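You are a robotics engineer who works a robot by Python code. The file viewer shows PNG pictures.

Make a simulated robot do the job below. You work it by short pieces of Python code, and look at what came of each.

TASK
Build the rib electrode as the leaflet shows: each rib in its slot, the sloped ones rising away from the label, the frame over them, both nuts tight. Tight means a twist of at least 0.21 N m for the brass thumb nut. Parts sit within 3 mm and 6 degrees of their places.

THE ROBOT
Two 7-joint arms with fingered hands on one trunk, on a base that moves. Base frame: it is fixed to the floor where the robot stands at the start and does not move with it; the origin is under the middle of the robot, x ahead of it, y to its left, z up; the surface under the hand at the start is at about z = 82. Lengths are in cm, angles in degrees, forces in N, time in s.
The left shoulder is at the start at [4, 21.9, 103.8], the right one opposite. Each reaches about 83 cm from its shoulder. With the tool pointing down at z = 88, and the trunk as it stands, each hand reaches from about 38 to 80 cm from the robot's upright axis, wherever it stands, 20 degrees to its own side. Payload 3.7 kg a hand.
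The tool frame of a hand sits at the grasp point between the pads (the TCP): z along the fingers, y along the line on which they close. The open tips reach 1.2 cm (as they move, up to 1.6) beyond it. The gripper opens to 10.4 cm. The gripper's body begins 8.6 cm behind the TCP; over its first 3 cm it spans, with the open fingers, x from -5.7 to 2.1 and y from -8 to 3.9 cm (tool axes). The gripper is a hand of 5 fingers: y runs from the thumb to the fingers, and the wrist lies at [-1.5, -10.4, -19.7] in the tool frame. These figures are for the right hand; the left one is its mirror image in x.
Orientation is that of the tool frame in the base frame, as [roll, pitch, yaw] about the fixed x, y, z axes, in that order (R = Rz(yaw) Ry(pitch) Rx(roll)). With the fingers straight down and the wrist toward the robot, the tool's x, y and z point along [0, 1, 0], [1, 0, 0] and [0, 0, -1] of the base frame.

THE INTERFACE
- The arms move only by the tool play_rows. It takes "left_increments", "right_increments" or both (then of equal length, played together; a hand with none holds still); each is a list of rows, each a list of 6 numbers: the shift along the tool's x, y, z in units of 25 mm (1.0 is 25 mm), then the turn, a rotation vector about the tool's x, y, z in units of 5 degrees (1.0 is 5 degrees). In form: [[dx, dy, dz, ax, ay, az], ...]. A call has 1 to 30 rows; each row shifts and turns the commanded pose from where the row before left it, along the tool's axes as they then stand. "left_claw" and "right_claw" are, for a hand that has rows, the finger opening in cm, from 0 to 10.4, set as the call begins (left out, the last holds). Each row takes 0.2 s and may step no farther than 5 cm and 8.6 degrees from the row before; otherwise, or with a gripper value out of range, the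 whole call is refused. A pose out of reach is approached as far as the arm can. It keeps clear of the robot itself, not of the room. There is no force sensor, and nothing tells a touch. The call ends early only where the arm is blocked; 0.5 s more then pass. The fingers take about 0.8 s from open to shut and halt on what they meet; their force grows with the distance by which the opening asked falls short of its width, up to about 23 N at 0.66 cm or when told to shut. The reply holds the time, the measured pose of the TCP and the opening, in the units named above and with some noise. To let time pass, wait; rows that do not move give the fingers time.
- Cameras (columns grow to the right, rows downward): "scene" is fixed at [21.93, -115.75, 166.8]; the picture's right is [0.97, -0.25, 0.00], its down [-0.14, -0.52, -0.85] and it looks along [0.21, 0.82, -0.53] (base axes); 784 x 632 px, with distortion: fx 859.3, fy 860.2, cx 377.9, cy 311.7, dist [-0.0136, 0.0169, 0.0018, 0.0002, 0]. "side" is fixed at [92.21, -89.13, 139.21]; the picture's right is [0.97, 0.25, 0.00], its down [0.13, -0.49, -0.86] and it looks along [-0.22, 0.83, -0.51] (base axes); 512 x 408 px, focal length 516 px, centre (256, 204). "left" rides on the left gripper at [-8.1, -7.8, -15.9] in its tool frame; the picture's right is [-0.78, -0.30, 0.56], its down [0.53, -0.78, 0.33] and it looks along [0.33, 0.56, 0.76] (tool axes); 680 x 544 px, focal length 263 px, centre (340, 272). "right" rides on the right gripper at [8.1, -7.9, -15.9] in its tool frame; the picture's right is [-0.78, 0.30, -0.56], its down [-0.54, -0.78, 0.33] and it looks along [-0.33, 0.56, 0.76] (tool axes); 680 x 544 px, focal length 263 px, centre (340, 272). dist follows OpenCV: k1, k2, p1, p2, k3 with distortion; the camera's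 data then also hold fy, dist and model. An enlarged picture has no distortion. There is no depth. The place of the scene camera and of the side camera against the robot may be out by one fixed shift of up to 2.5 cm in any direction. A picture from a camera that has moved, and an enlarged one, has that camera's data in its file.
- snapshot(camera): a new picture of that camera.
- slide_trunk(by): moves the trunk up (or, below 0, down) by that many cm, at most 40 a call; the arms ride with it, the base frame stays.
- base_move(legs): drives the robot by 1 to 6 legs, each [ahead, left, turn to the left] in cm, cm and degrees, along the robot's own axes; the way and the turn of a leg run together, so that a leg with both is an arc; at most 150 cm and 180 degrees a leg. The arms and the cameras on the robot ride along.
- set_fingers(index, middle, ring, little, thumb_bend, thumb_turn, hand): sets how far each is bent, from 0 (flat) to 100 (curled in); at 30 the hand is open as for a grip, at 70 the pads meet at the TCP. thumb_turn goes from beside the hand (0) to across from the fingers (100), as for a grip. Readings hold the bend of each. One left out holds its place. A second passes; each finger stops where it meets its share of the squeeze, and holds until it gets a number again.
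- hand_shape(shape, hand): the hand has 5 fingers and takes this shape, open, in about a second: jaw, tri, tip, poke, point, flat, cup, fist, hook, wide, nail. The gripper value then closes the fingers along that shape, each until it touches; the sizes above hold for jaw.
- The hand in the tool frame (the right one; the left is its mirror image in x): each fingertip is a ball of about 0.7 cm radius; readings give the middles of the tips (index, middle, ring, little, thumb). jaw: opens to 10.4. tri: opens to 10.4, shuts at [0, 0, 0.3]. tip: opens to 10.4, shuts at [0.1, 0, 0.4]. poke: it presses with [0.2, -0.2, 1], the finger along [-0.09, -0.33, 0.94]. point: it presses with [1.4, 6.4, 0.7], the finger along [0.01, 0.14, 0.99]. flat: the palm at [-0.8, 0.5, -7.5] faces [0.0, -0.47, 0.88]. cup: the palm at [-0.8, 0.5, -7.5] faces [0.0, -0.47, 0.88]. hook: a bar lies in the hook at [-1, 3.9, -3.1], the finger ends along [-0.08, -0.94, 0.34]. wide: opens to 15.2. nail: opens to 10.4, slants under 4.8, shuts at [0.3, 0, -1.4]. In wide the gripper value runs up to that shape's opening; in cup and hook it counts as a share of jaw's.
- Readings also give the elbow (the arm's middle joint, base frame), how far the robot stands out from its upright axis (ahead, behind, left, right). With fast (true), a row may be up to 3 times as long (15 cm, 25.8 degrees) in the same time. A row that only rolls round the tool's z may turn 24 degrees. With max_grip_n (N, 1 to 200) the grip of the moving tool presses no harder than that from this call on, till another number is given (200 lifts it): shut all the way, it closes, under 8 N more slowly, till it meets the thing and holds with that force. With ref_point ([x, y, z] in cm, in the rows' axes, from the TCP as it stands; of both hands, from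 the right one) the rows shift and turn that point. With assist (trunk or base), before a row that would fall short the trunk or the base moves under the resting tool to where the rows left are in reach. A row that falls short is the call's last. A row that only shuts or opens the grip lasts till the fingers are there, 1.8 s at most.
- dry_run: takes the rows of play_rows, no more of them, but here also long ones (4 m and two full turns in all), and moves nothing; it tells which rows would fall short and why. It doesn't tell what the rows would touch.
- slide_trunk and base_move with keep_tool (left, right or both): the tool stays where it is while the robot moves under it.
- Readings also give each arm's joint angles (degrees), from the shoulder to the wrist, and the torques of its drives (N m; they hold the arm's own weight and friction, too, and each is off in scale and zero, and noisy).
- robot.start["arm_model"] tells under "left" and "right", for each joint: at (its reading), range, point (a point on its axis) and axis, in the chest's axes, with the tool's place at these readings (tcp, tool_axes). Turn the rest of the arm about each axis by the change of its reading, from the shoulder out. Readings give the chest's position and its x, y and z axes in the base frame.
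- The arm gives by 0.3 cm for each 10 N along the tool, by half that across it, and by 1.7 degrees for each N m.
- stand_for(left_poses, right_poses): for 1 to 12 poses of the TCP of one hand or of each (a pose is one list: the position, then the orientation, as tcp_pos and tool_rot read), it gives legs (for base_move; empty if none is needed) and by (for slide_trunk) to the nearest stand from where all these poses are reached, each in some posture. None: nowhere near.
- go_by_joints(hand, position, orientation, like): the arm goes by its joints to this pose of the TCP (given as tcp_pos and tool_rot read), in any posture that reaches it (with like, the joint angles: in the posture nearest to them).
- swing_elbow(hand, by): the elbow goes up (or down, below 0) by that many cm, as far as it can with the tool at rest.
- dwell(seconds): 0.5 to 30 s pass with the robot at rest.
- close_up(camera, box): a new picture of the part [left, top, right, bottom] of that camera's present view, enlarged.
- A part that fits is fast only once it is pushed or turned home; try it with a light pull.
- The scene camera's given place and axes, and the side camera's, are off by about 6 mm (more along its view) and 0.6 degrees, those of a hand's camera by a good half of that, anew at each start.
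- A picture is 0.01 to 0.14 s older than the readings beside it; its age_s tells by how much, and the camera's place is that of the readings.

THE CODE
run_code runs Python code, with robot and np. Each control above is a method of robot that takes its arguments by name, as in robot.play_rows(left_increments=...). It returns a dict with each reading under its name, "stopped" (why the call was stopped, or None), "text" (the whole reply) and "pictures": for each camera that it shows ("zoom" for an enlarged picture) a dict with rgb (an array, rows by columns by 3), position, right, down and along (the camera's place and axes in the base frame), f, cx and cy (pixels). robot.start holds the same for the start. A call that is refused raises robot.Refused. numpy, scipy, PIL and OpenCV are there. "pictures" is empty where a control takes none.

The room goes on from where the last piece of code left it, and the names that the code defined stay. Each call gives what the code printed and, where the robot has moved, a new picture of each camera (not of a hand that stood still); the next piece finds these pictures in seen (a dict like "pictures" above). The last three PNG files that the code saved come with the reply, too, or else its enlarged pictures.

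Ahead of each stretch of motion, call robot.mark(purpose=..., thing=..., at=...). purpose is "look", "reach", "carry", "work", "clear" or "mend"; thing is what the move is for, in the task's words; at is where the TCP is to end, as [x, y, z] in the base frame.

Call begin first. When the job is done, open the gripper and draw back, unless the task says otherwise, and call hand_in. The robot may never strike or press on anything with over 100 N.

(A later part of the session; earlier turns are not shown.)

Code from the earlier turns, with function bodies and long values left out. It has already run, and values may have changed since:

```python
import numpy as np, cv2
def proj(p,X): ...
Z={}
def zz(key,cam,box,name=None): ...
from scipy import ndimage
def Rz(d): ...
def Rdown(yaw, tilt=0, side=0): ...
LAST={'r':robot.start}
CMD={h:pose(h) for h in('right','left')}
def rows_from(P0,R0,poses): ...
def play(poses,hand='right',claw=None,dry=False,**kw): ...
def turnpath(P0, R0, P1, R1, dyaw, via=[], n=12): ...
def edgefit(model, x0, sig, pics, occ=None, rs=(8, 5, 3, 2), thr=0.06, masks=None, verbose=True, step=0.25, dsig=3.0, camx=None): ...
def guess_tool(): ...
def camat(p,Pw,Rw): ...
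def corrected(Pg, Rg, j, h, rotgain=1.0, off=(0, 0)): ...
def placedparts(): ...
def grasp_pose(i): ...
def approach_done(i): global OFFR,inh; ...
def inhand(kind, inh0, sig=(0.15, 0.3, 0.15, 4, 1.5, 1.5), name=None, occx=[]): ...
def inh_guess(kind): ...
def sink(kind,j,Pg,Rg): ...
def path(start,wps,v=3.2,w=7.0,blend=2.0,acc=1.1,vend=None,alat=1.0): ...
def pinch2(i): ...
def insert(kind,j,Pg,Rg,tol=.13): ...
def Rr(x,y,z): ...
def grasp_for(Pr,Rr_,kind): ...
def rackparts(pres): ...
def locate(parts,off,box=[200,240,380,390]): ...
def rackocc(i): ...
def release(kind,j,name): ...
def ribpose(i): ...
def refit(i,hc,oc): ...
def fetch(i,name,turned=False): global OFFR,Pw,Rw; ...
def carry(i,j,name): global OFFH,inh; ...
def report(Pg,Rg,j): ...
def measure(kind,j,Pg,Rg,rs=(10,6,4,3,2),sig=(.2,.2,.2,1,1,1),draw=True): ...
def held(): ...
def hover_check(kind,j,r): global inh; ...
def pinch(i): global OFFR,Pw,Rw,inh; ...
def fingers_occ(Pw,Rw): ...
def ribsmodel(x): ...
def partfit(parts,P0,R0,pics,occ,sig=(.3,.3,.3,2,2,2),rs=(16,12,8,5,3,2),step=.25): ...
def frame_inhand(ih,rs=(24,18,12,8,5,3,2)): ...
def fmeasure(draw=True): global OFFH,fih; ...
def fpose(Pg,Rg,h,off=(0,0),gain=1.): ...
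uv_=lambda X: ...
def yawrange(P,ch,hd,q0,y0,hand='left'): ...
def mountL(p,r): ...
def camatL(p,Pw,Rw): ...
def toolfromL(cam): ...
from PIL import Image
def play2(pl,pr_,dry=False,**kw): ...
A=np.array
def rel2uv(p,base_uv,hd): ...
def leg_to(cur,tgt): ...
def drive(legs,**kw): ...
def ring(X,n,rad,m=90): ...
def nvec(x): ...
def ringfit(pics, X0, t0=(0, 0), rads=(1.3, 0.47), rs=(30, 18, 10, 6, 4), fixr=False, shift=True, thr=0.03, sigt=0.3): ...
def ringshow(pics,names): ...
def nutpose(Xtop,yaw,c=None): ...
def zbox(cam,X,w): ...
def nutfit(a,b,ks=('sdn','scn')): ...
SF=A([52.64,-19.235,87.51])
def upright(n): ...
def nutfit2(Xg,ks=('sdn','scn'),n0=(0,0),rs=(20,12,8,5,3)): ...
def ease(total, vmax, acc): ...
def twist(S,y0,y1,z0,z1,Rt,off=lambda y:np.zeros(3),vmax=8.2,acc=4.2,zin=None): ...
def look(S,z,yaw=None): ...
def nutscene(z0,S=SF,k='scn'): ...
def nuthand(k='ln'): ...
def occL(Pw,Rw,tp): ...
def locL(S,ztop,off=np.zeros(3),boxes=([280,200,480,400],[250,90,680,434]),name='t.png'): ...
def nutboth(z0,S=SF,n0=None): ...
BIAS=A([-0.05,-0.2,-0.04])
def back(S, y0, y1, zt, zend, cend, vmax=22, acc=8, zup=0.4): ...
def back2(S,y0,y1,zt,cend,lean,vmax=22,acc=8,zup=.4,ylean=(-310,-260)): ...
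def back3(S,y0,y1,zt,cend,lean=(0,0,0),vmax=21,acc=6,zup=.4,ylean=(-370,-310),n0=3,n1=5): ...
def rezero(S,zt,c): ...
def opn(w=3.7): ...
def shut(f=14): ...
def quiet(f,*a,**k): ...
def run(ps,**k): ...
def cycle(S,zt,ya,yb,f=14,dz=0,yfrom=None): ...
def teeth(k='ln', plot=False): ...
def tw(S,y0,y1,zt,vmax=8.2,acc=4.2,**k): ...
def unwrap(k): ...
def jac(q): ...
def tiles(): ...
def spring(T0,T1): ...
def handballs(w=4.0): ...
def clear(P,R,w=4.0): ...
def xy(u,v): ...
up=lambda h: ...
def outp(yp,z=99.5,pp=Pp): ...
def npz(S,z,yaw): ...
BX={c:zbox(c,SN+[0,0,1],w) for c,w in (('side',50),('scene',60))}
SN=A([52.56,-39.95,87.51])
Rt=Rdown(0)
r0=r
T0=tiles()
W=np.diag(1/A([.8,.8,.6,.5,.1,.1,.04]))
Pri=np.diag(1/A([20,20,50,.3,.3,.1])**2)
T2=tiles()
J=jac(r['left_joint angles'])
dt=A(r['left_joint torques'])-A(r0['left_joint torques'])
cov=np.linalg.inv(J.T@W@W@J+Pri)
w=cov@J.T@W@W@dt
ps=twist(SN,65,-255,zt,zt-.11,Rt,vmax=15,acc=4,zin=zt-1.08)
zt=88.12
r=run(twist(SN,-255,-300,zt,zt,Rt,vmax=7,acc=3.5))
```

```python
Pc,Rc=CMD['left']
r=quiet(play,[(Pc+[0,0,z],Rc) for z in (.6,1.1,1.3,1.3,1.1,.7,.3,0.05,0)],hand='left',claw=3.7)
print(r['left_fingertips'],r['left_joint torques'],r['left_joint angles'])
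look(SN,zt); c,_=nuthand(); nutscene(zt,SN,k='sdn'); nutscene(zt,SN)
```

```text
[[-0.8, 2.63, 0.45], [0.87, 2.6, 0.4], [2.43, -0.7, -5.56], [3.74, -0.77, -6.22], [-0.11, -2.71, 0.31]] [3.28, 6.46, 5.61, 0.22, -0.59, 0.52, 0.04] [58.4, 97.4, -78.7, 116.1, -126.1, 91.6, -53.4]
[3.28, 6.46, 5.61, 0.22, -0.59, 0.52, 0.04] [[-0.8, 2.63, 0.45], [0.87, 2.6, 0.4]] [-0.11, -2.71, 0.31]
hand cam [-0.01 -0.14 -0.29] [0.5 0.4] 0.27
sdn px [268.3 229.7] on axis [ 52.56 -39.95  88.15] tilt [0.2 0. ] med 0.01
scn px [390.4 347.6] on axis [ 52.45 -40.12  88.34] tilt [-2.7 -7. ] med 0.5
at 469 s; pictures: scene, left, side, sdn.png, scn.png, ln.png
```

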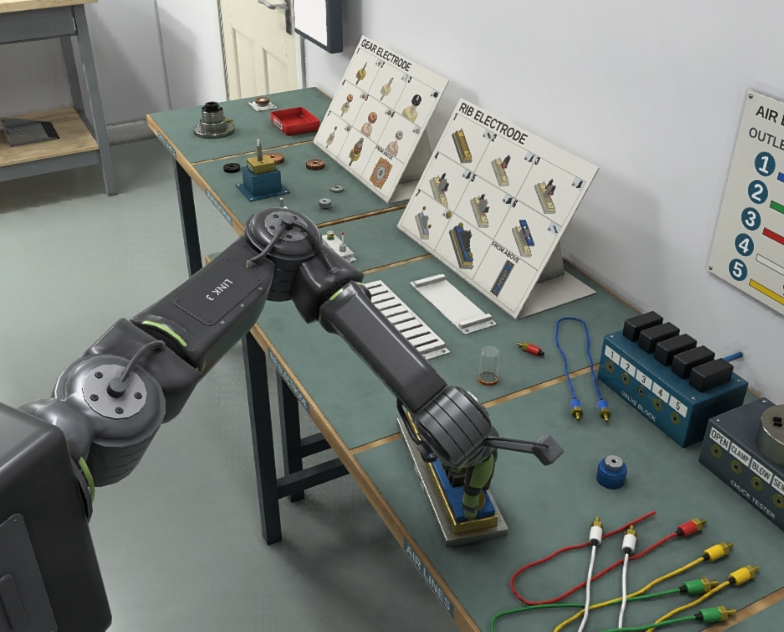

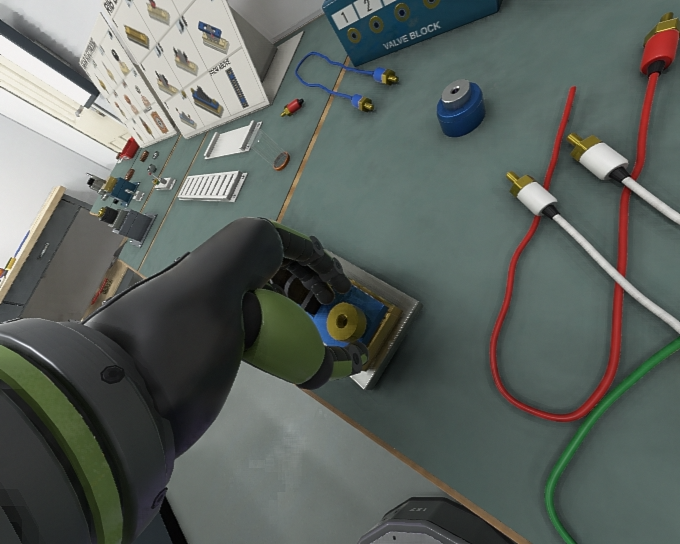

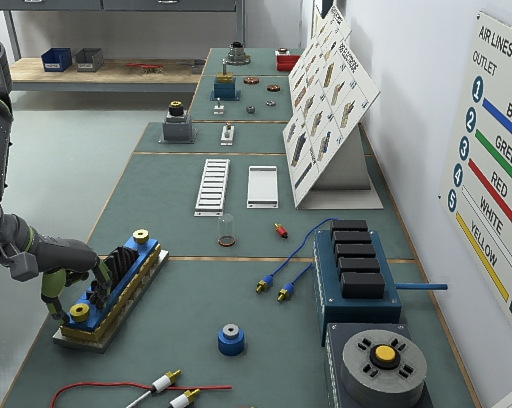

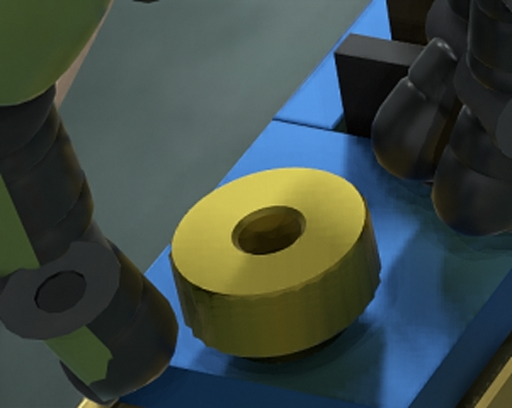

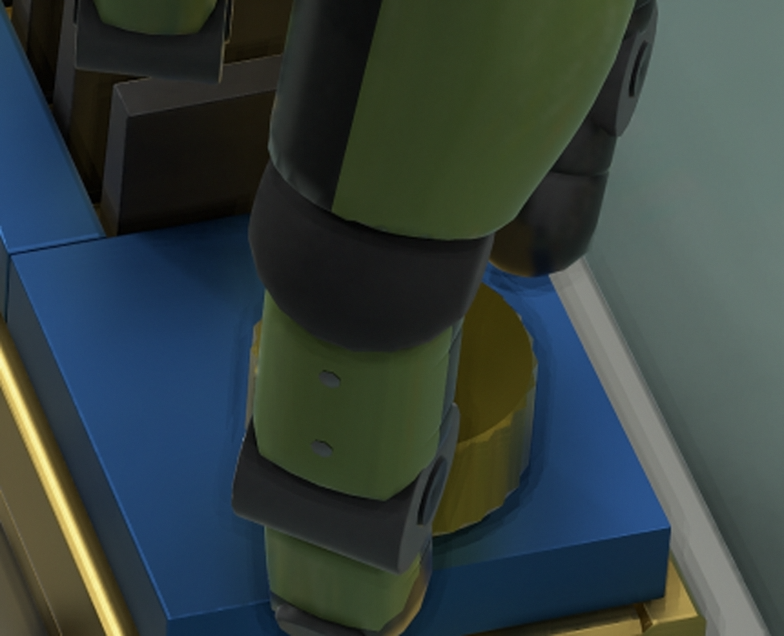

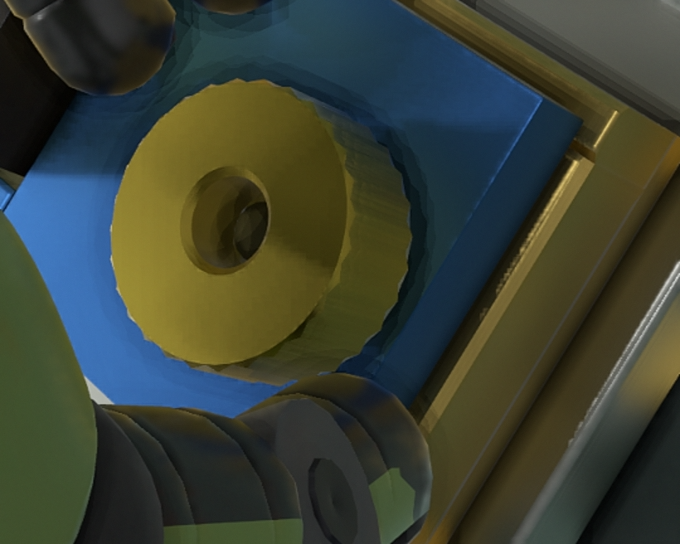

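```python
zt=88.13; rezero(SN,zt,c+BIAS)
cN=A([.2,-.1,-.33])+BIAS
r=quiet(play,[npz(SN,zt,-300)],hand='left',claw=0,max_grip_n=200); r=quiet(shut,200); rA=r
print('shut ',r['left_fingertips'],r['left_joint torques'],r['left_tool_rot']); zz('g0','left',[312,292,402,364],'t.png'); nuthand('g0')
r=quiet(run,twist(SN,-300,-325,zt,zt,Rt,vmax=7,acc=3.6)); rB=r
print('twist',r['left_fingertips'],r['left_joint torques'],r['left_tool_rot'],r['left_joint angles']); zz('g1','left',[312,292,402,364],'t.png'); nuthand('g1')
T0=tiles(); zz('sdn','side',BX['side'],'t.png'); nutscene(zt,SN,k='sdn')
Image.fromarray(np.vstack([unwrap(k) for k in ('ln','g0','g1')])).save('b.png')
Image.fromarray(np.hstack([(255*(Z[k]['rgb']/255)**.7).astype(np.uint8)[:,:480] for k in ('g0','g1')])).save('a.png')
```

```text
re-zero [0.02 0.15 0.15]
shut  [[-0.91, 1.26, 0.36], [0.96, 1.52, 0.35], [2.43, -0.7, -6.02], [3.66, -0.78, -6.52], [-0.05, -1.96, 0.27]] [4.53, 7.65, 6.13, 0.13, -0.8, 0.68, -0.01] [-179.7, -0.3, 149.6]
hand cam [ 0.23  0.05 -0.33] [-0.1  0.1] 0.21
twist [[-0.81, 1.12, 0.31], [1.01, 1.5, 0.4], [2.54, -0.5, -6.63], [3.77, -0.54, -7.02], [-0.2, -1.91, 0.27]] [2.35, 8.64, 5.31, -0.66, -0.81, 1.08, -0.21] [-179.7, -0.1, 124.8] [55.1, 104.7, -80.1, 121.1, -133.8, 73.3, -70.7]
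hand cam [-0.09 -0.3  -0.31] [ 10.6 -20.1] 0.82
sdn px [268.4 229.7] on axis [ 52.56 -39.95  88.15] tilt [ 0.1 -0. ] med 0.02
at 473 s; pictures: scene, left, side, t.png, b.png, a.png
```

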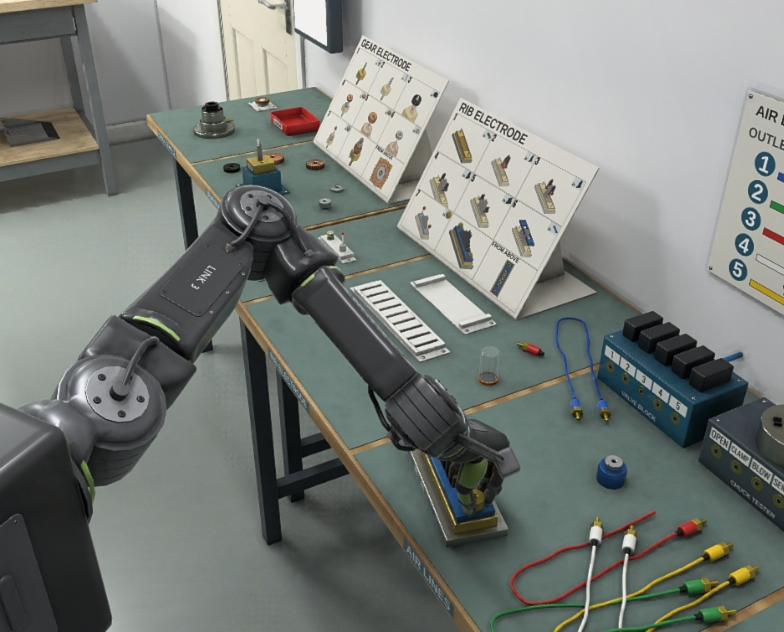

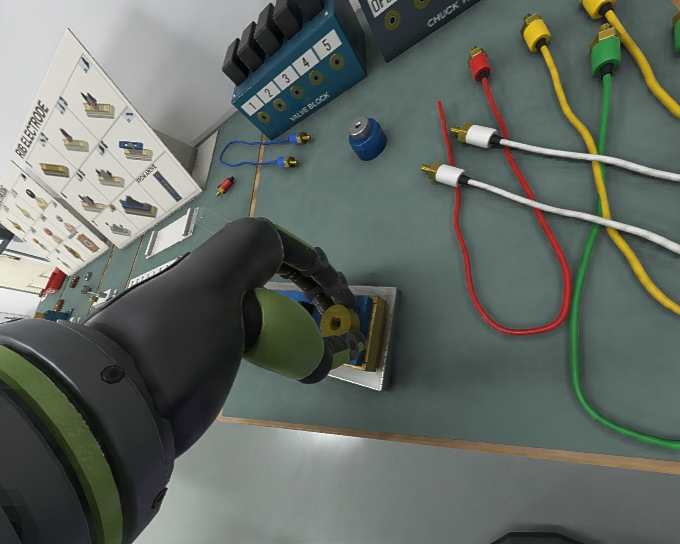

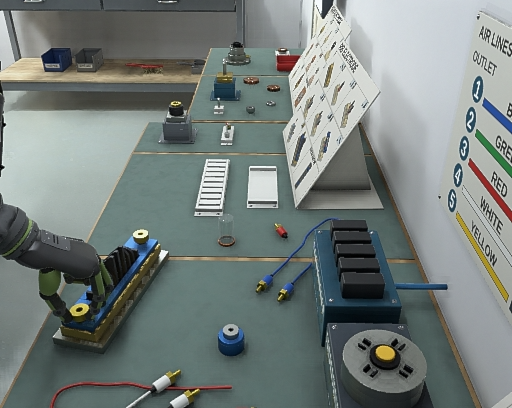

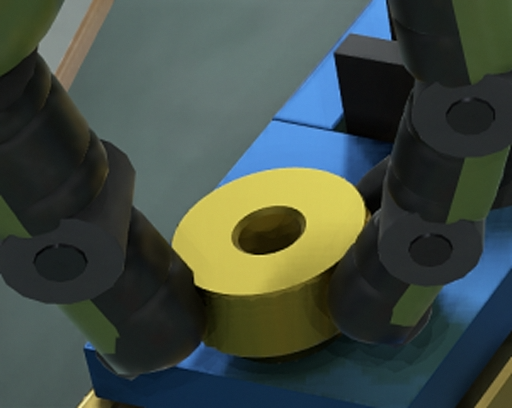

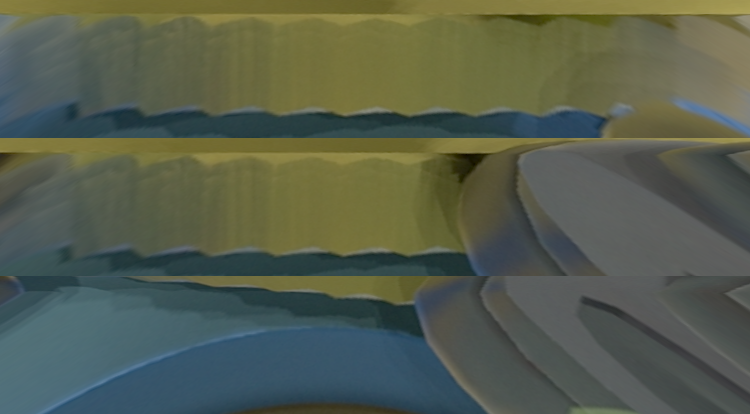

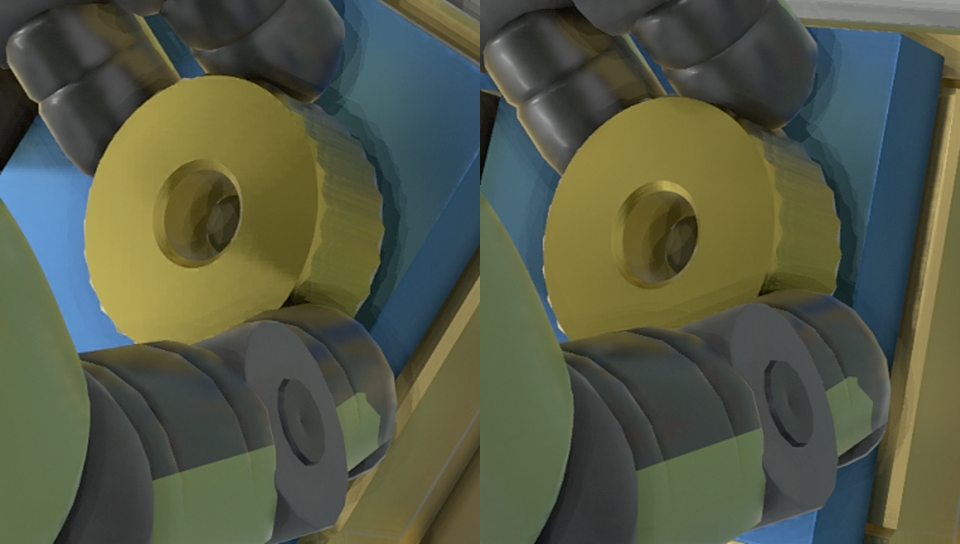

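```python
robot.mark(purpose='clear',thing='second brass thumb nut',at=[52.8,-39.8,87.8])
r=quiet(opn,4.2); rC=r; print(r['left_fingertips'],r['left_joint torques'],r['left_joint angles'])
T1=tiles(); x=spring(T0,T1)
def wrench(ra,rb,pri=(20,20,4,.08,.08,2),sd=(.6,.6,.4,.4,.07,.07,.035)):
    J=jac(rb['left_joint angles']); dt=A(ra['left_joint torques'])-A(rb['left_joint torques']); W=np.diag(1/A(sd)); Pri=np.diag(1/A(pri)**2)
    cov=np.linalg.inv(J.T@W@W@J+Pri); w=cov@J.T@W@W@dt; print('dt',dt,'\nF,M',w,'sd',np.sqrt(np.diag(cov)),'res',J@w-dt); return w
w=wrench(rB,rC); print(np.round(jac(rC['left_joint angles']),3))
look(SN,zt); nutscene(zt,SN,k='sdn')
```

```text
[[-0.88, 2.75, 0.38], [0.87, 2.77, 0.35], [2.44, -0.72, -5.74], [3.66, -0.79, -6.16], [-0.05, -2.94, 0.26]] [2.85, 7.54, 6.07, 0.19, -0.66, 0.2, 0.05] [55.0, 104.9, -80.2, 121.1, -133.8, 73.0, -71.0]
n 161 shift [-0.06  0.25  0.03] turn [ 0.12  0.18 -0.18] sd [0.   0.   0.01 0.   0.01 0.  ] med 0.3
dt [-0.5   1.1  -0.76 -0.85 -0.15  0.88 -0.26] 
F,M [-3.52  2.15  0.88  0.01  0.02 -0.16] sd [0.58 0.72 1.23 0.08 0.08 0.06] res [-0.3   0.73 -0.05  0.04  0.   -0.02  0.  ]
[[ 0.28 -0.    0.25  0.   -1.   -0.  ]
 [-0.28  0.36  0.2   0.57 -0.    0.82]
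 [ 0.33  0.02  0.31  0.21 -0.97 -0.15]
 [ 0.02 -0.41 -0.03 -0.43  0.04 -0.9 ]
 [-0.1  -0.15 -0.1  -0.86  0.28  0.42]
 [-0.19  0.12  0.02  0.49  0.66  0.56]
 [ 0.04  0.    0.01 -0.14 -0.58  0.8 ]]
[2.85, 7.54, 6.07, 0.19, -0.66, 0.2, 0.05] [[-0.88, 2.75, 0.38], [0.87, 2.77, 0.35]] [-0.05, -2.94, 0.26]
sdn px [268.5 230.2] on axis [ 52.56 -39.95  88.14] tilt [0.1 0. ] med 0.01
at 474 s; pictures: scene, left, side, sdn.png, scn.png, ln.png
```

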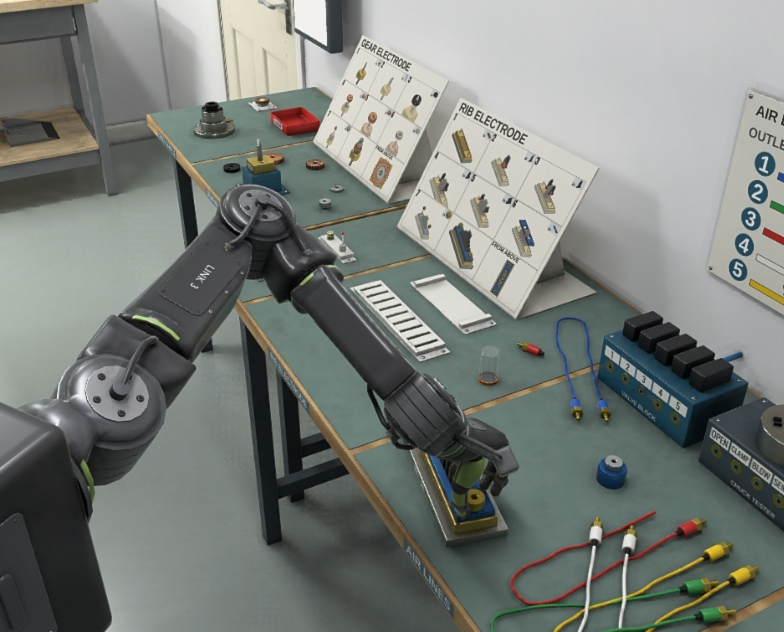

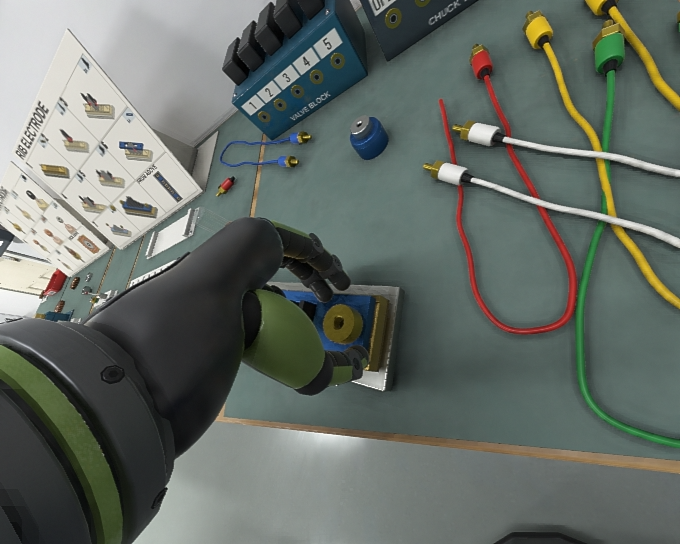

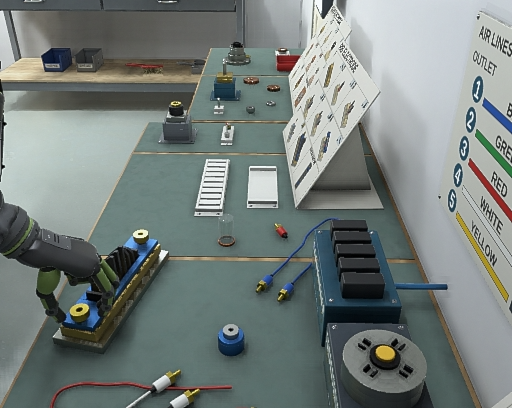

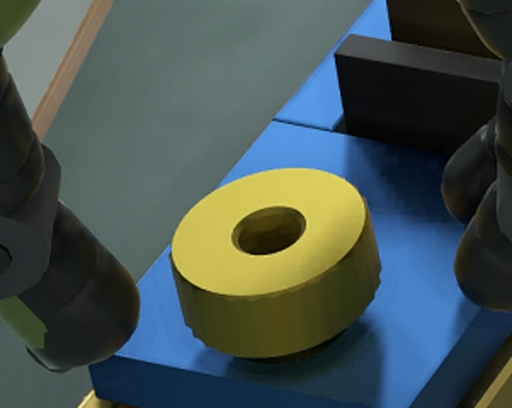

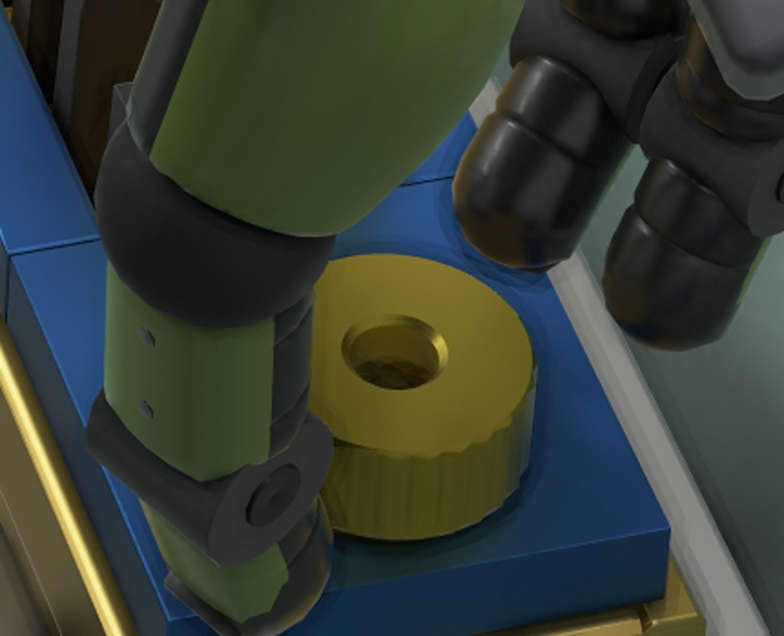

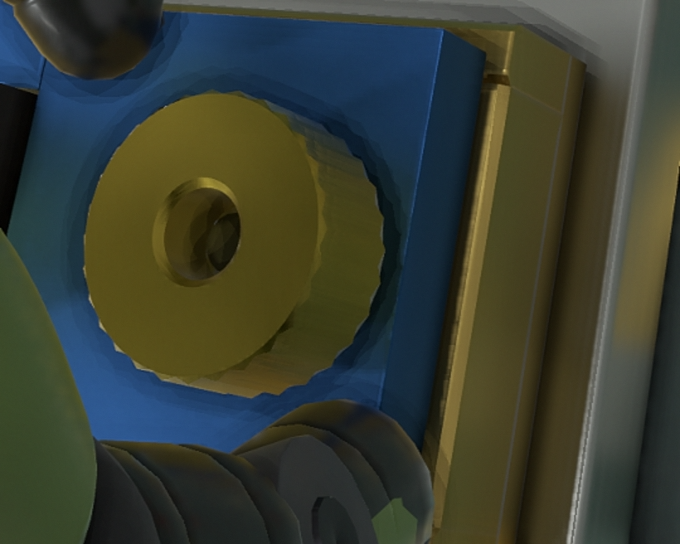

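```python
def nuthand2(k,c0=None):
    cl=camatL(Z[k],A([0,0,0.]),Rdown(0)); best=None
    for c in ([c0] if c0 is not None else [])+[A([x,y,-.28]) for x,y in ((0,0),(.3,0),(-.3,0),(.45,-.1),(.15,-.2))]:
        Xh,nh_,_,_=ringfit([cl],Rdown(0)@c,(0,0),(1.35,.52),fixr=True,shift=False,rs=(18,10,6,4,3),sigt=.002)
        if best is None or ringfit.med<best[0]: best=(ringfit.med,Rdown(0).T@Xh)
        if best[0]<.32: break
    return best[1],best[0]
PER=360/28
def phase(k,c0=None):
    c,med=nuthand2(k,c0); cl=camatL(Z[k],A([0,0,0.]),Rdown(0)); im=Z[k]['rgb'].astype(float)
    th=np.radians(np.arange(150,300,.2)); rows=[]
    for s in np.arange(-.2,1.45,.012):
        uv=proj(cl,(c+np.c_[(1.38+min(s,0))*np.cos(th),(1.38+min(s,0))*np.sin(th),np.full(len(th),max(s,0))])@Rdown(0).T)
        rows.append(np.stack([ndimage.map_coordinates(im[...,j],[uv[:,1],uv[:,0]],order=1) for j in range(3)],-1))
    U=A(rows); t=np.degrees(th); m=(t>176)&(t<176+4*PER); e=np.exp(2j*np.pi*t[m]/PER)*np.hanning(m.sum())
    yb=(U[...,0]+U[...,1])/2-U[...,2]; out=[]
    for sig in (np.log(U[15:32].sum(2)+5).mean(0),yb[100:126].mean(0)):
        v=sig[m]-np.polyval(np.polyfit(t[m],sig[m],2),t[m]); z=(v*e).sum(); out+= [round(float(np.angle(z)/2/np.pi*PER),1),round(float(abs(z)/ (abs(v)*np.hanning(m.sum())).sum()),2)]
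    phase.img=(255*(U/255)**.6).astype(np.uint8); return c,round(med,2),out
ims=[]
for k in ('g0','g1','ln'):
    print(k,*phase(k)); ims.append(phase.img)
Image.fromarray(np.vstack(ims)).save('b.png')
for i in range(3):
    r=robot.snapshot(camera='side'); print({k:v for k,v in r.items() if 'torq' in k})
```

```text
g0 [ 0.23  0.05 -0.32] 0.06 [0.2, 0.74, 0.2, 0.78]
g1 [ 0.54 -0.02 -0.32] 0.06 [1.4, 0.36, 1.5, 0.65]
ln [ 0.29 -0.12 -0.33] 0.03 [1.2, 0.74, 1.0, 0.78]
{}
{}
{}
at 474 s; pictures: b.png
```

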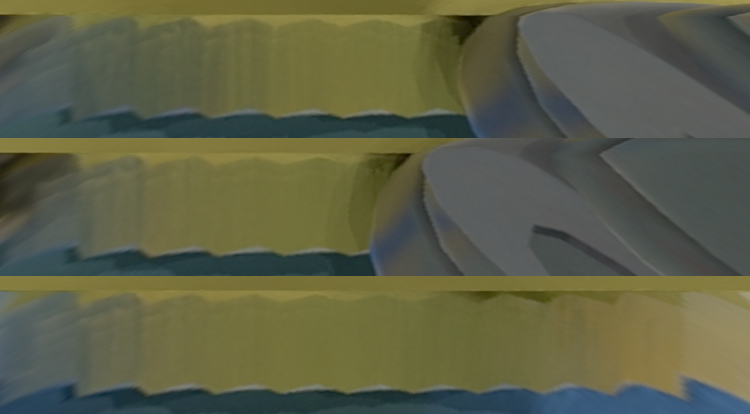

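```python
robot.mark(purpose='work',thing='second brass thumb nut',at=[52.6,-39.8,87.8])
c,_=nuthand2('ln'); rezero(SN,zt,c+BIAS); CT=A([.06,-.03,-.33]); cN=CT+BIAS
r=quiet(run,back3(SN,-325,-265,zt,cN,zup=.4,vmax=18,acc=7,n0=2,n1=3),fast=True,claw=3.7); rO=r; print('open ',r['left_joint torques'],r['left_tool_rot'])
zz('ln','left',[312,292,402,364],'t.png'); c,m,ph=phase('ln'); print(c,m,ph); rezero(SN,zt,c+BIAS)
r=quiet(play,[npz(SN,zt,-265)],hand='left',claw=0,max_grip_n=200); r=quiet(shut,200)
LOG=[]
def rep(y):
    r=LAST['r']; zz('ln','left',[312,292,402,364],'t.png'); c,m,ph=phase('ln',CT); t=A(r['left_fingertips'])
    print(y,'yaw',r['left_tool_rot'][2],'nut',c,m,'ph',ph,'tq',r['left_joint torques'],'tips',t[0,:2],t[1,:2],t[4]); LOG.append((y,r,c,ph,Z['ln'])); return c
c=rep(-265); OFFT=np.zeros(3)
def step(S,y0,y1,c):
    global OFFT
    OFFT=OFFT+np.clip(A([c[0]-CT[0],0,0]),-.2,.2)
    out=[]
    for s in (.5,1):
        Ry=Rdown(y0+(y1-y0)*s); out.append((A([S[0],S[1],zt])-Ry@(cN-OFFT),Ry))
    quiet(play,out,hand='left'); return rep(y1)
y=-265
for i in range(3):
    c=step(SN,y,y-8,c); y-=8
    if abs(c[0]-CT[0])>.3: break
print(OFFT)
Image.fromarray(np.hstack([(255*(l[4]['rgb']/255)**.7).astype(np.uint8)[:,:440] for l in LOG[-4:]])).save('a.png')
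```

```text
re-zero [ 0.07 -0.06 -0.  ]
open  [5.05, 7.84, 5.47, 0.7, -0.28, 0.62, 0.06] [-180.0, -0.3, -175.3]
[ 0.03  0.02 -0.25] 0.1 [-3.3, 0.72, -3.5, 0.79]
re-zero [-0.02 -0.05  0.08]
-265 yaw -175.4 nut [ 0.01 -0.11 -0.39] 0.21 ph [-3.4, 0.74, -3.4, 0.77] tq [7.42, 5.72, 7.52, 1.31, -0.37, 0.04, 0.1] tips [-0.9   1.28] [0.73 1.35] [ 0.1  -2.24  0.24]
-273 yaw 177.0 nut [-0.08 -0.11 -0.38] 0.25 ph [2.2, 0.73, 1.8, 0.78] tq [7.27, 6.31, 7.94, 0.84, -0.98, -0.5, 0.08] tips [-0.79  1.35] [0.77 1.19] [-0.22 -2.22  0.3 ]
-281 yaw 169.3 nut [-0.16 -0.12 -0.36] 0.21 ph [-5.4, 0.73, -5.7, 0.78] tq [7.47, 5.56, 8.8, 0.45, -1.73, -0.93, 0.08] tips [-0.79  1.35] [0.7  1.14] [-0.41 -2.2   0.34]
-289 yaw 161.0 nut [ 0.17 -0.15 -0.35] 0.24 ph [0.5, 0.71, 0.2, 0.77] tq [6.78, 6.24, 8.53, 0.68, -1.51, -1.14, 0.13] tips [-0.85  1.18] [0.89 1.35] [-0.31 -2.16  0.26]
[-0.4  0.   0. ]
at 482 s; pictures: scene, left, side, t.png, a.png
```

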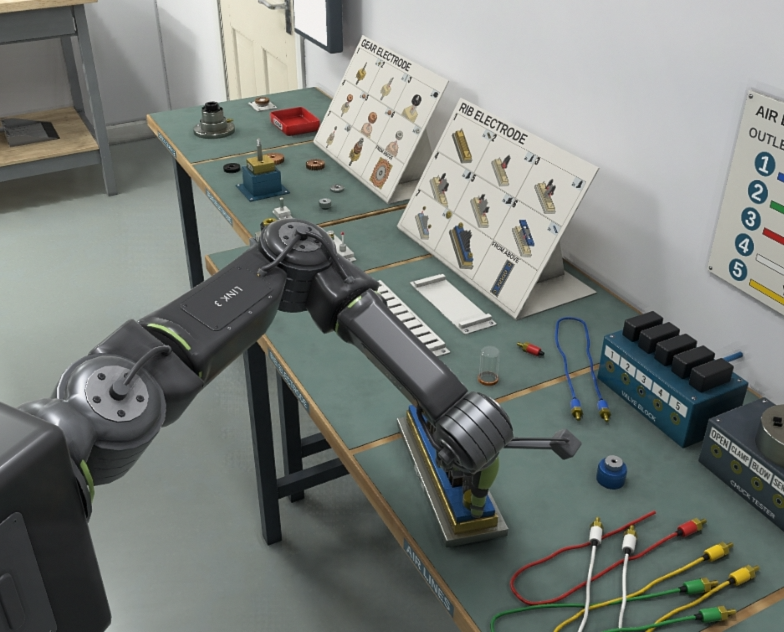

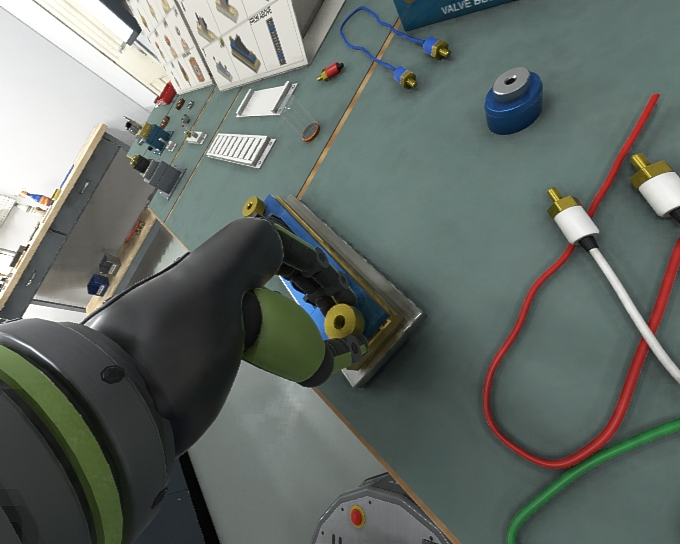

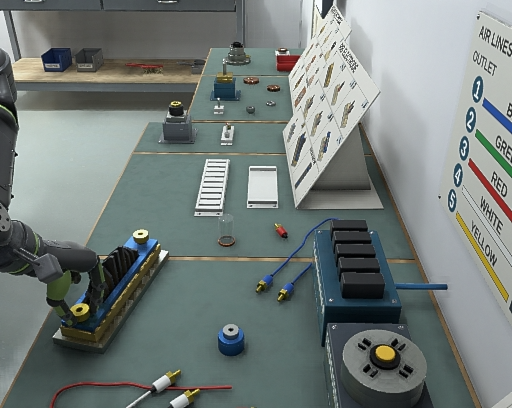

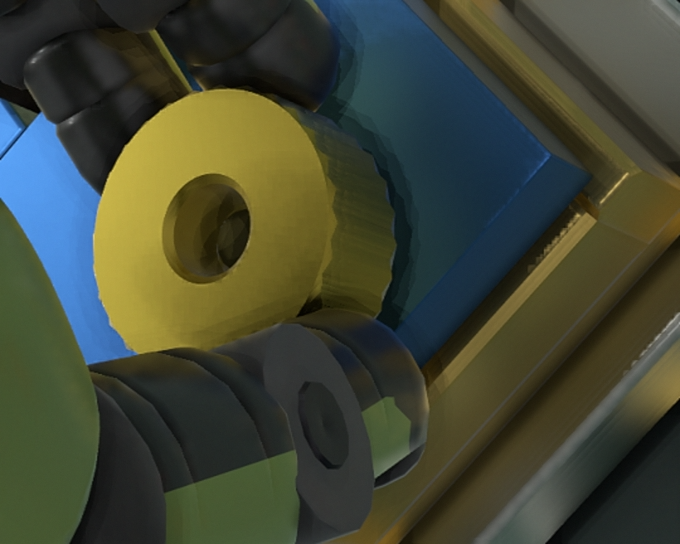

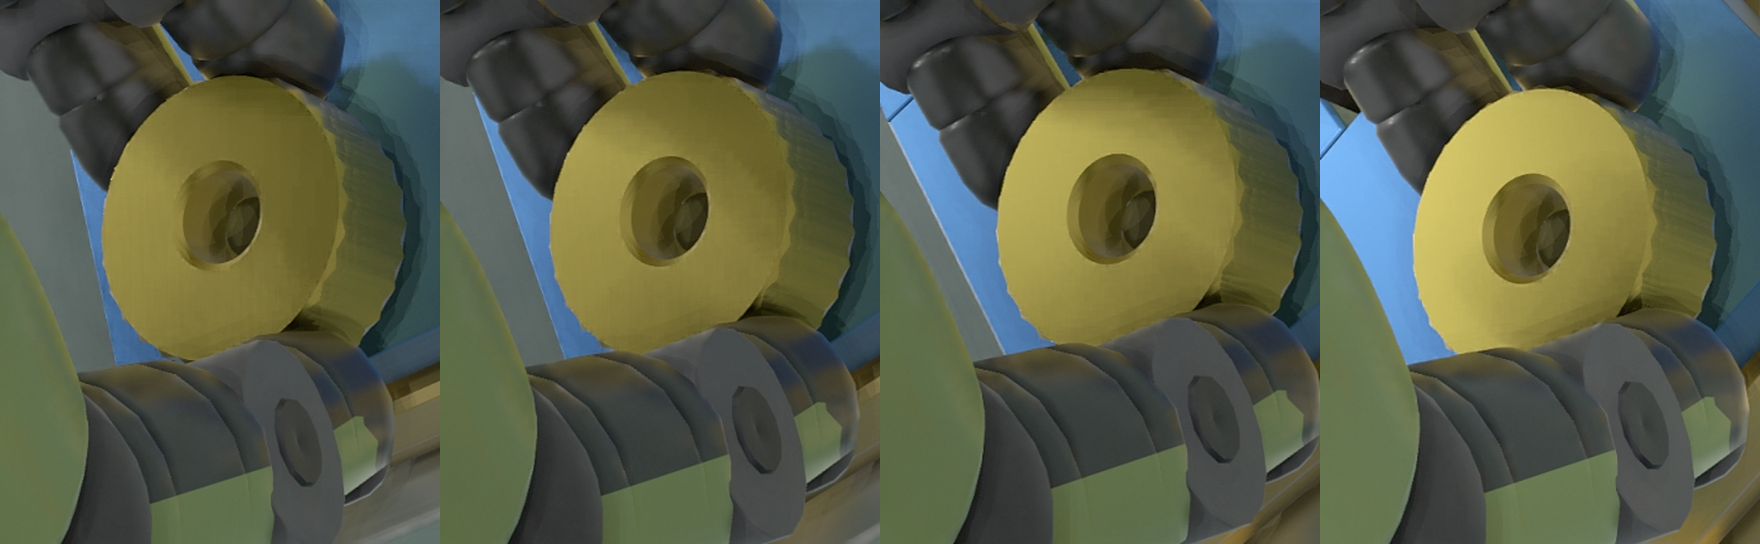

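```python
BASE={-265:A(rO['left_joint torques']),-300:A([3.28,6.46,5.61,0.22,-0.59,0.52,0.04]),-325:A(rC['left_joint torques'])}
def basey(y): ks=sorted(BASE); return A([np.interp(y,ks,[BASE[k][j] for k in ks]) for j in range(7)])
def wr(y,r,pri=(20,20,10,.12,.12,2),sd=(.8,.8,.6,.5,.1,.1,.035)):
    J=jac(r['left_joint angles']); dt=A(r['left_joint torques'])-basey(y); W=np.diag(1/A(sd)); Pri=np.diag(1/A(pri)**2)
    cov=np.linalg.inv(J.T@W@W@J+Pri); w=cov@J.T@W@W@dt; Ft=Rdown(y).T@Rz(-41.8)@w[:3]
    print(y,'F tool',np.round(Ft,1),'M',w[3:],'sd',round(np.sqrt(cov[5,5]),2),'res',J@w-dt); return w
for y,r,c,ph,_ in LOG: wr(y,r)
wr(-325,rB)
```

```text
-265 F tool [-1.3 -4.8 -4. ] M [0.02 0.02 0.02] sd 0.08 res [-0.18  0.8   0.07  0.13  0.01 -0.02 -0.  ]
-273 F tool [-4.6 -4.1 -2.8] M [-0.02 -0.   -0.13] sd 0.08 res [-0.19 -0.25 -0.02  0.12 -0.01  0.01  0.  ]
-281 F tool [-8.  -3.2 -3. ] M [-0.   0.  -0.3] sd 0.08 res [-0.07  0.08 -0.04  0.07 -0.   -0.    0.  ]
-289 F tool [-7.8 -2.8 -1.8] M [-0.04 -0.03 -0.23] sd 0.08 res [-0.11 -1.38  0.   -0.05 -0.02  0.04  0.  ]
-325 F tool [ 3.9  1.3 -0.9] M [ 0.01  0.02 -0.16] sd 0.08 res [-0.3   0.72 -0.05  0.05  0.   -0.03  0.  ]
at 482 s; pictures: none, as the robot has not moved
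```

```python
y=-289; c=LOG[-1][2]
for i in range(2):
    c=step(SN,y,y-8,c); y-=8; wr(y,LAST['r'])
    if abs(c[0]-CT[0])>.3: break
print(OFFT)
Image.fromarray(np.hstack([(255*(l[4]['rgb']/255)**.7).astype(np.uint8)[:,:440] for l in LOG[-3:]])).save('a.png')
```

```text
-297 yaw 153.1 nut [ 0.44 -0.14 -0.37] 0.07 ph [5.2, 0.76, 5.5, 0.78] tq [4.21, 7.42, 6.15, 2.2, -0.07, 0.13, -0.25] tips [-0.82  1.02] [0.87 1.39] [-0.25 -2.07  0.36]
-297 F tool [ 1.4 -4.1 -2.8] M [-0.04 -0.05 -0.3 ] sd 0.08 res [-0.11 -2.04  0.17 -0.22 -0.02  0.06 -0.  ]
[-0.29  0.    0.  ]
at 482 s; pictures: scene, left, side, t.png, a.png
```

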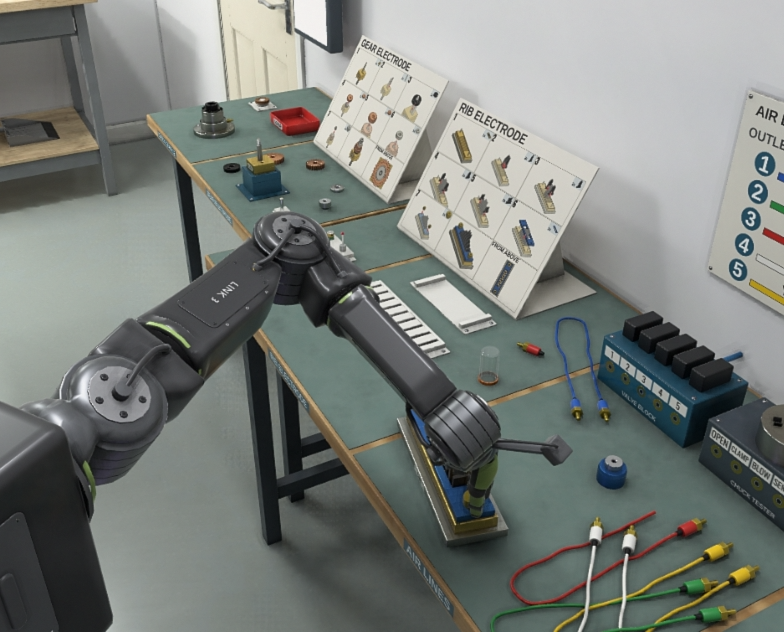

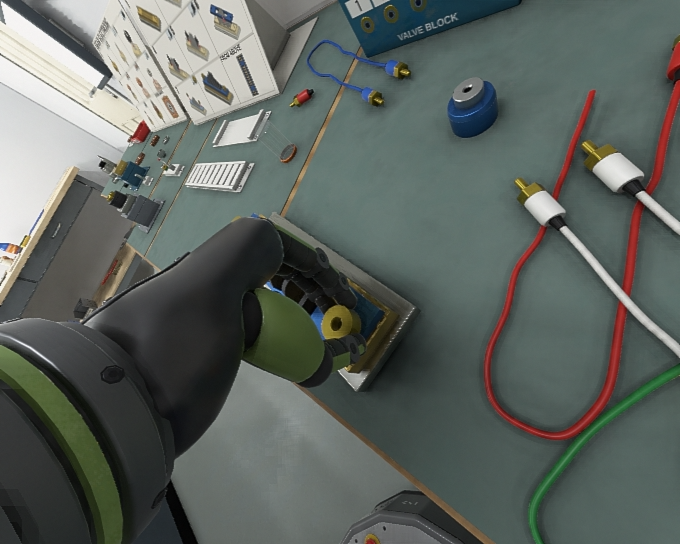

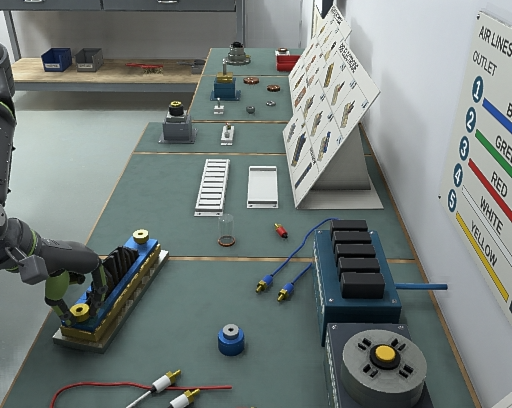

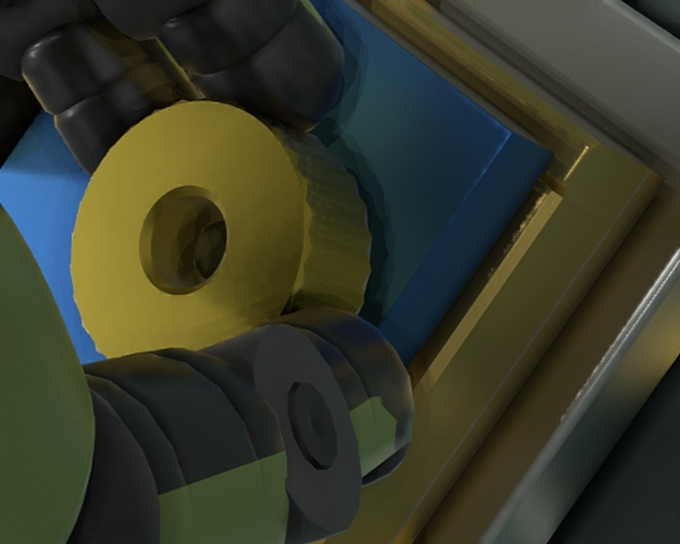

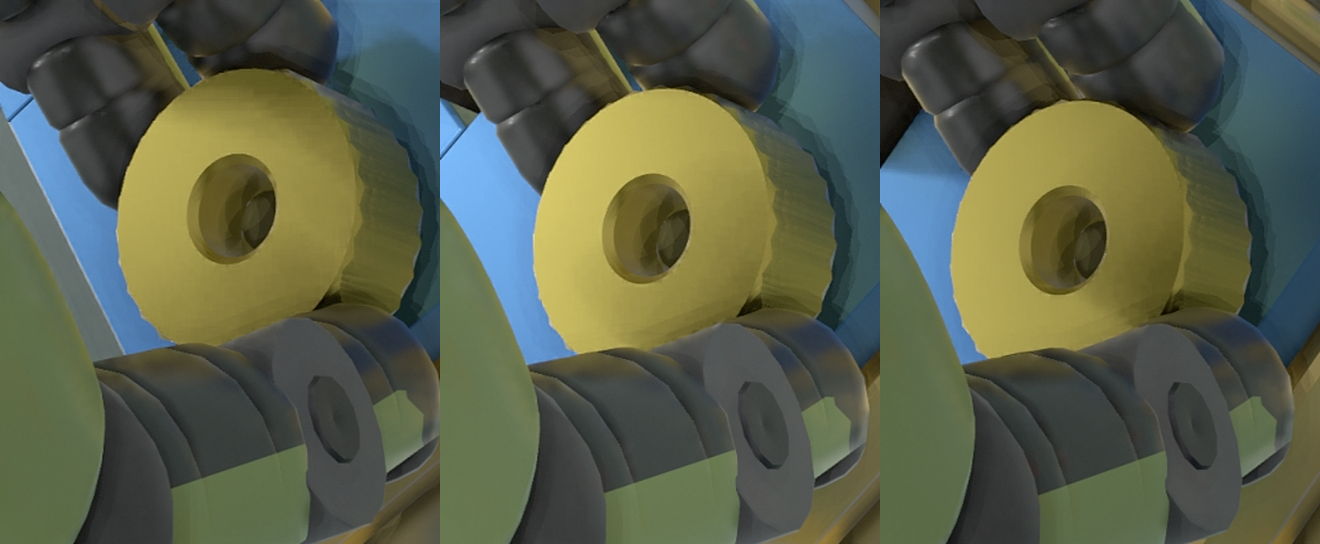

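```python
robot.mark(purpose='clear',thing='second brass thumb nut',at=[52.8,-39.8,87.8])
rB=LAST['r']; r=quiet(opn,3.8); w=wrench(rB,r)
zz('ln','left',[312,292,402,364],'t.png'); c,m,ph=phase('ln',CT); print(c,m,ph,r['left_tool_rot']); rezero(SN,zt,c+BIAS)
zz('sdn','side',BX['side'],'t.png'); nutscene(zt,SN,k='sdn')
robot.mark(purpose='reach',thing='first brass thumb nut',at=[52.7,-19.1,87.8])
zt=88.11; cN=CT+BIAS; P0,R0=CMD['left']; Y0=-280
Pe,Re=npz(SF,zt,Y0)
ps=path(CMD['left'],[(P0+[0,0,8.5],R0),(Pe+[0,0,8.5],Re),(Pe+[0,0,1.6],Re)],v=3.2,blend=4,vend=.6)
print(len(ps),[np.round(p[1:],1).tolist() for p,_ in ps])
nxt=[npz(SF,zt,Y0)]+[npz(SF,zt,Y0-8*i) for i in range(1,6)]
d=robot.dry_run(left_increments=(rows_from(*CMD['left'],ps+nxt))[:30]); print(len(ps+nxt),d['text'].split('\n')[0])
```

```text
dt [ 1.   -0.07  1.12  1.96  0.36 -0.42 -0.25] 
F,M [ 0.39 -4.47  3.62 -0.01 -0.02 -0.27] sd [0.48 0.69 1.08 0.08 0.08 0.06] res [ 0.02 -1.15 -0.01 -0.24 -0.01  0.02 -0.  ]
[ 0.31 -0.07 -0.33] 0.1 [4.1, 0.71, 4.4, 0.77] [180.0, -0.2, 152.6]
re-zero [-0.02  0.05  0.  ]
sdn px [268.4 229.8] on axis [ 52.56 -39.95  88.15] tilt [0.2 0.1] med 0.02
17 [[-39.8, 88.5], [-39.8, 90.3], [-39.8, 93.1], [-39.5, 95.1], [-38.6, 96.0], [-36.6, 96.3], [-33.6, 96.3], [-30.4, 96.3], [-27.2, 96.2], [-24.0, 96.2], [-21.3, 96.2], [-19.8, 95.7], [-19.1, 94.4], [-19.0, 92.3], [-19.0, 90.8], [-19.0, 89.8], [-19.0, 89.3]]
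23 every row is in reach
at 484 s; pictures: scene, left, side, t.png
```

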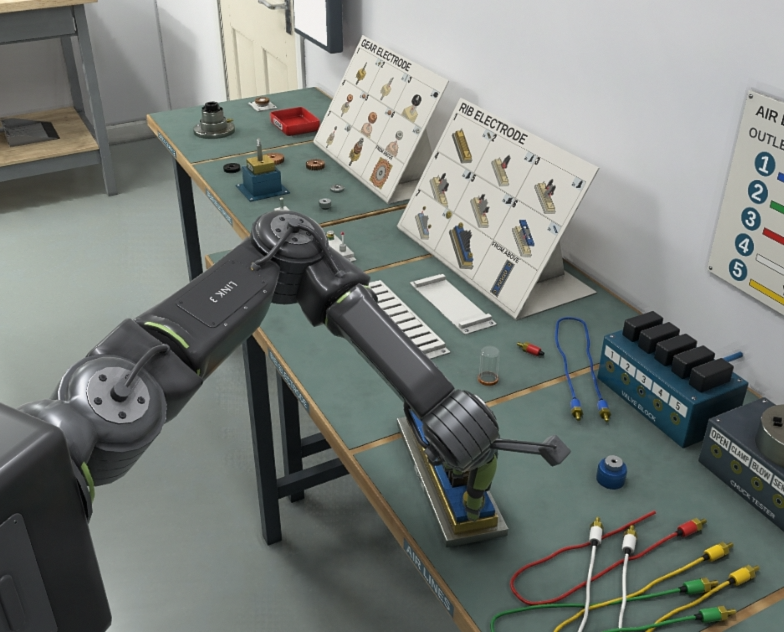

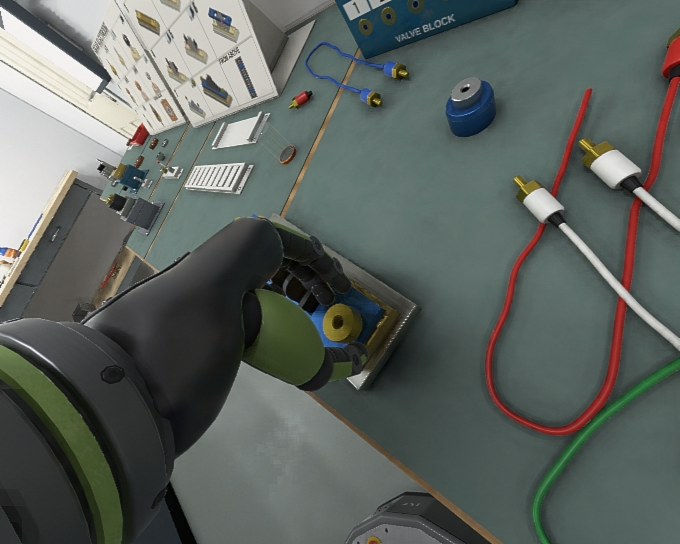

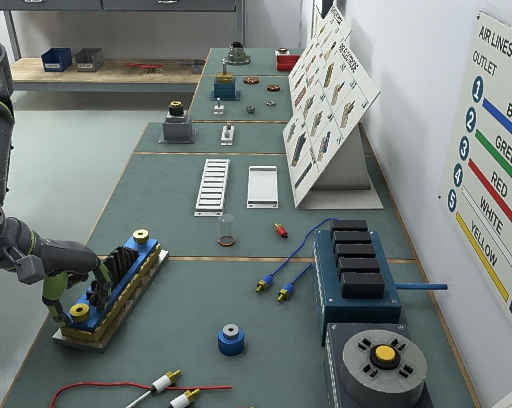

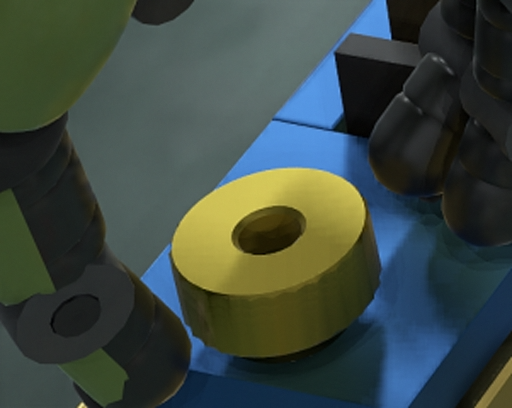

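```python
r=run(ps,claw=3.7)
P,R=CMD['left']; zz('ln','left',[312,292,402,364],'a.png'); cl=camatL(Z['ln'],P,R)
Xh,nh_,_,_=ringfit([cl],A([SF[0],SF[1],zt])-R@BIAS,(0,0),(1.35,.52),fixr=True,shift=False,rs=(30,18,10,6,4,3),sigt=.002); ringshow([cl],['a.png'])
c=R.T@(Xh-P); print(c,ringfit.med,'expected',CT+[0,0,1.6])
```

```text
left t 488.9 [52.95, -18.72, 89.25] [-180.0, -0.3, 169.6] w 3.68 q [60.2, 113.4, -88.4, 96.3, -117.7, 76.1, -64.3] stopped None
  rows 17 meas-cmd [ 0.26  0.29 -0.09] [ 0.05  0.3  -0.4 ]
[ 0.28 -0.17  1.26] 0.02992189607178382 expected [ 0.06 -0.03  1.27]
at 489 s; pictures: scene, left, side, a.png
```

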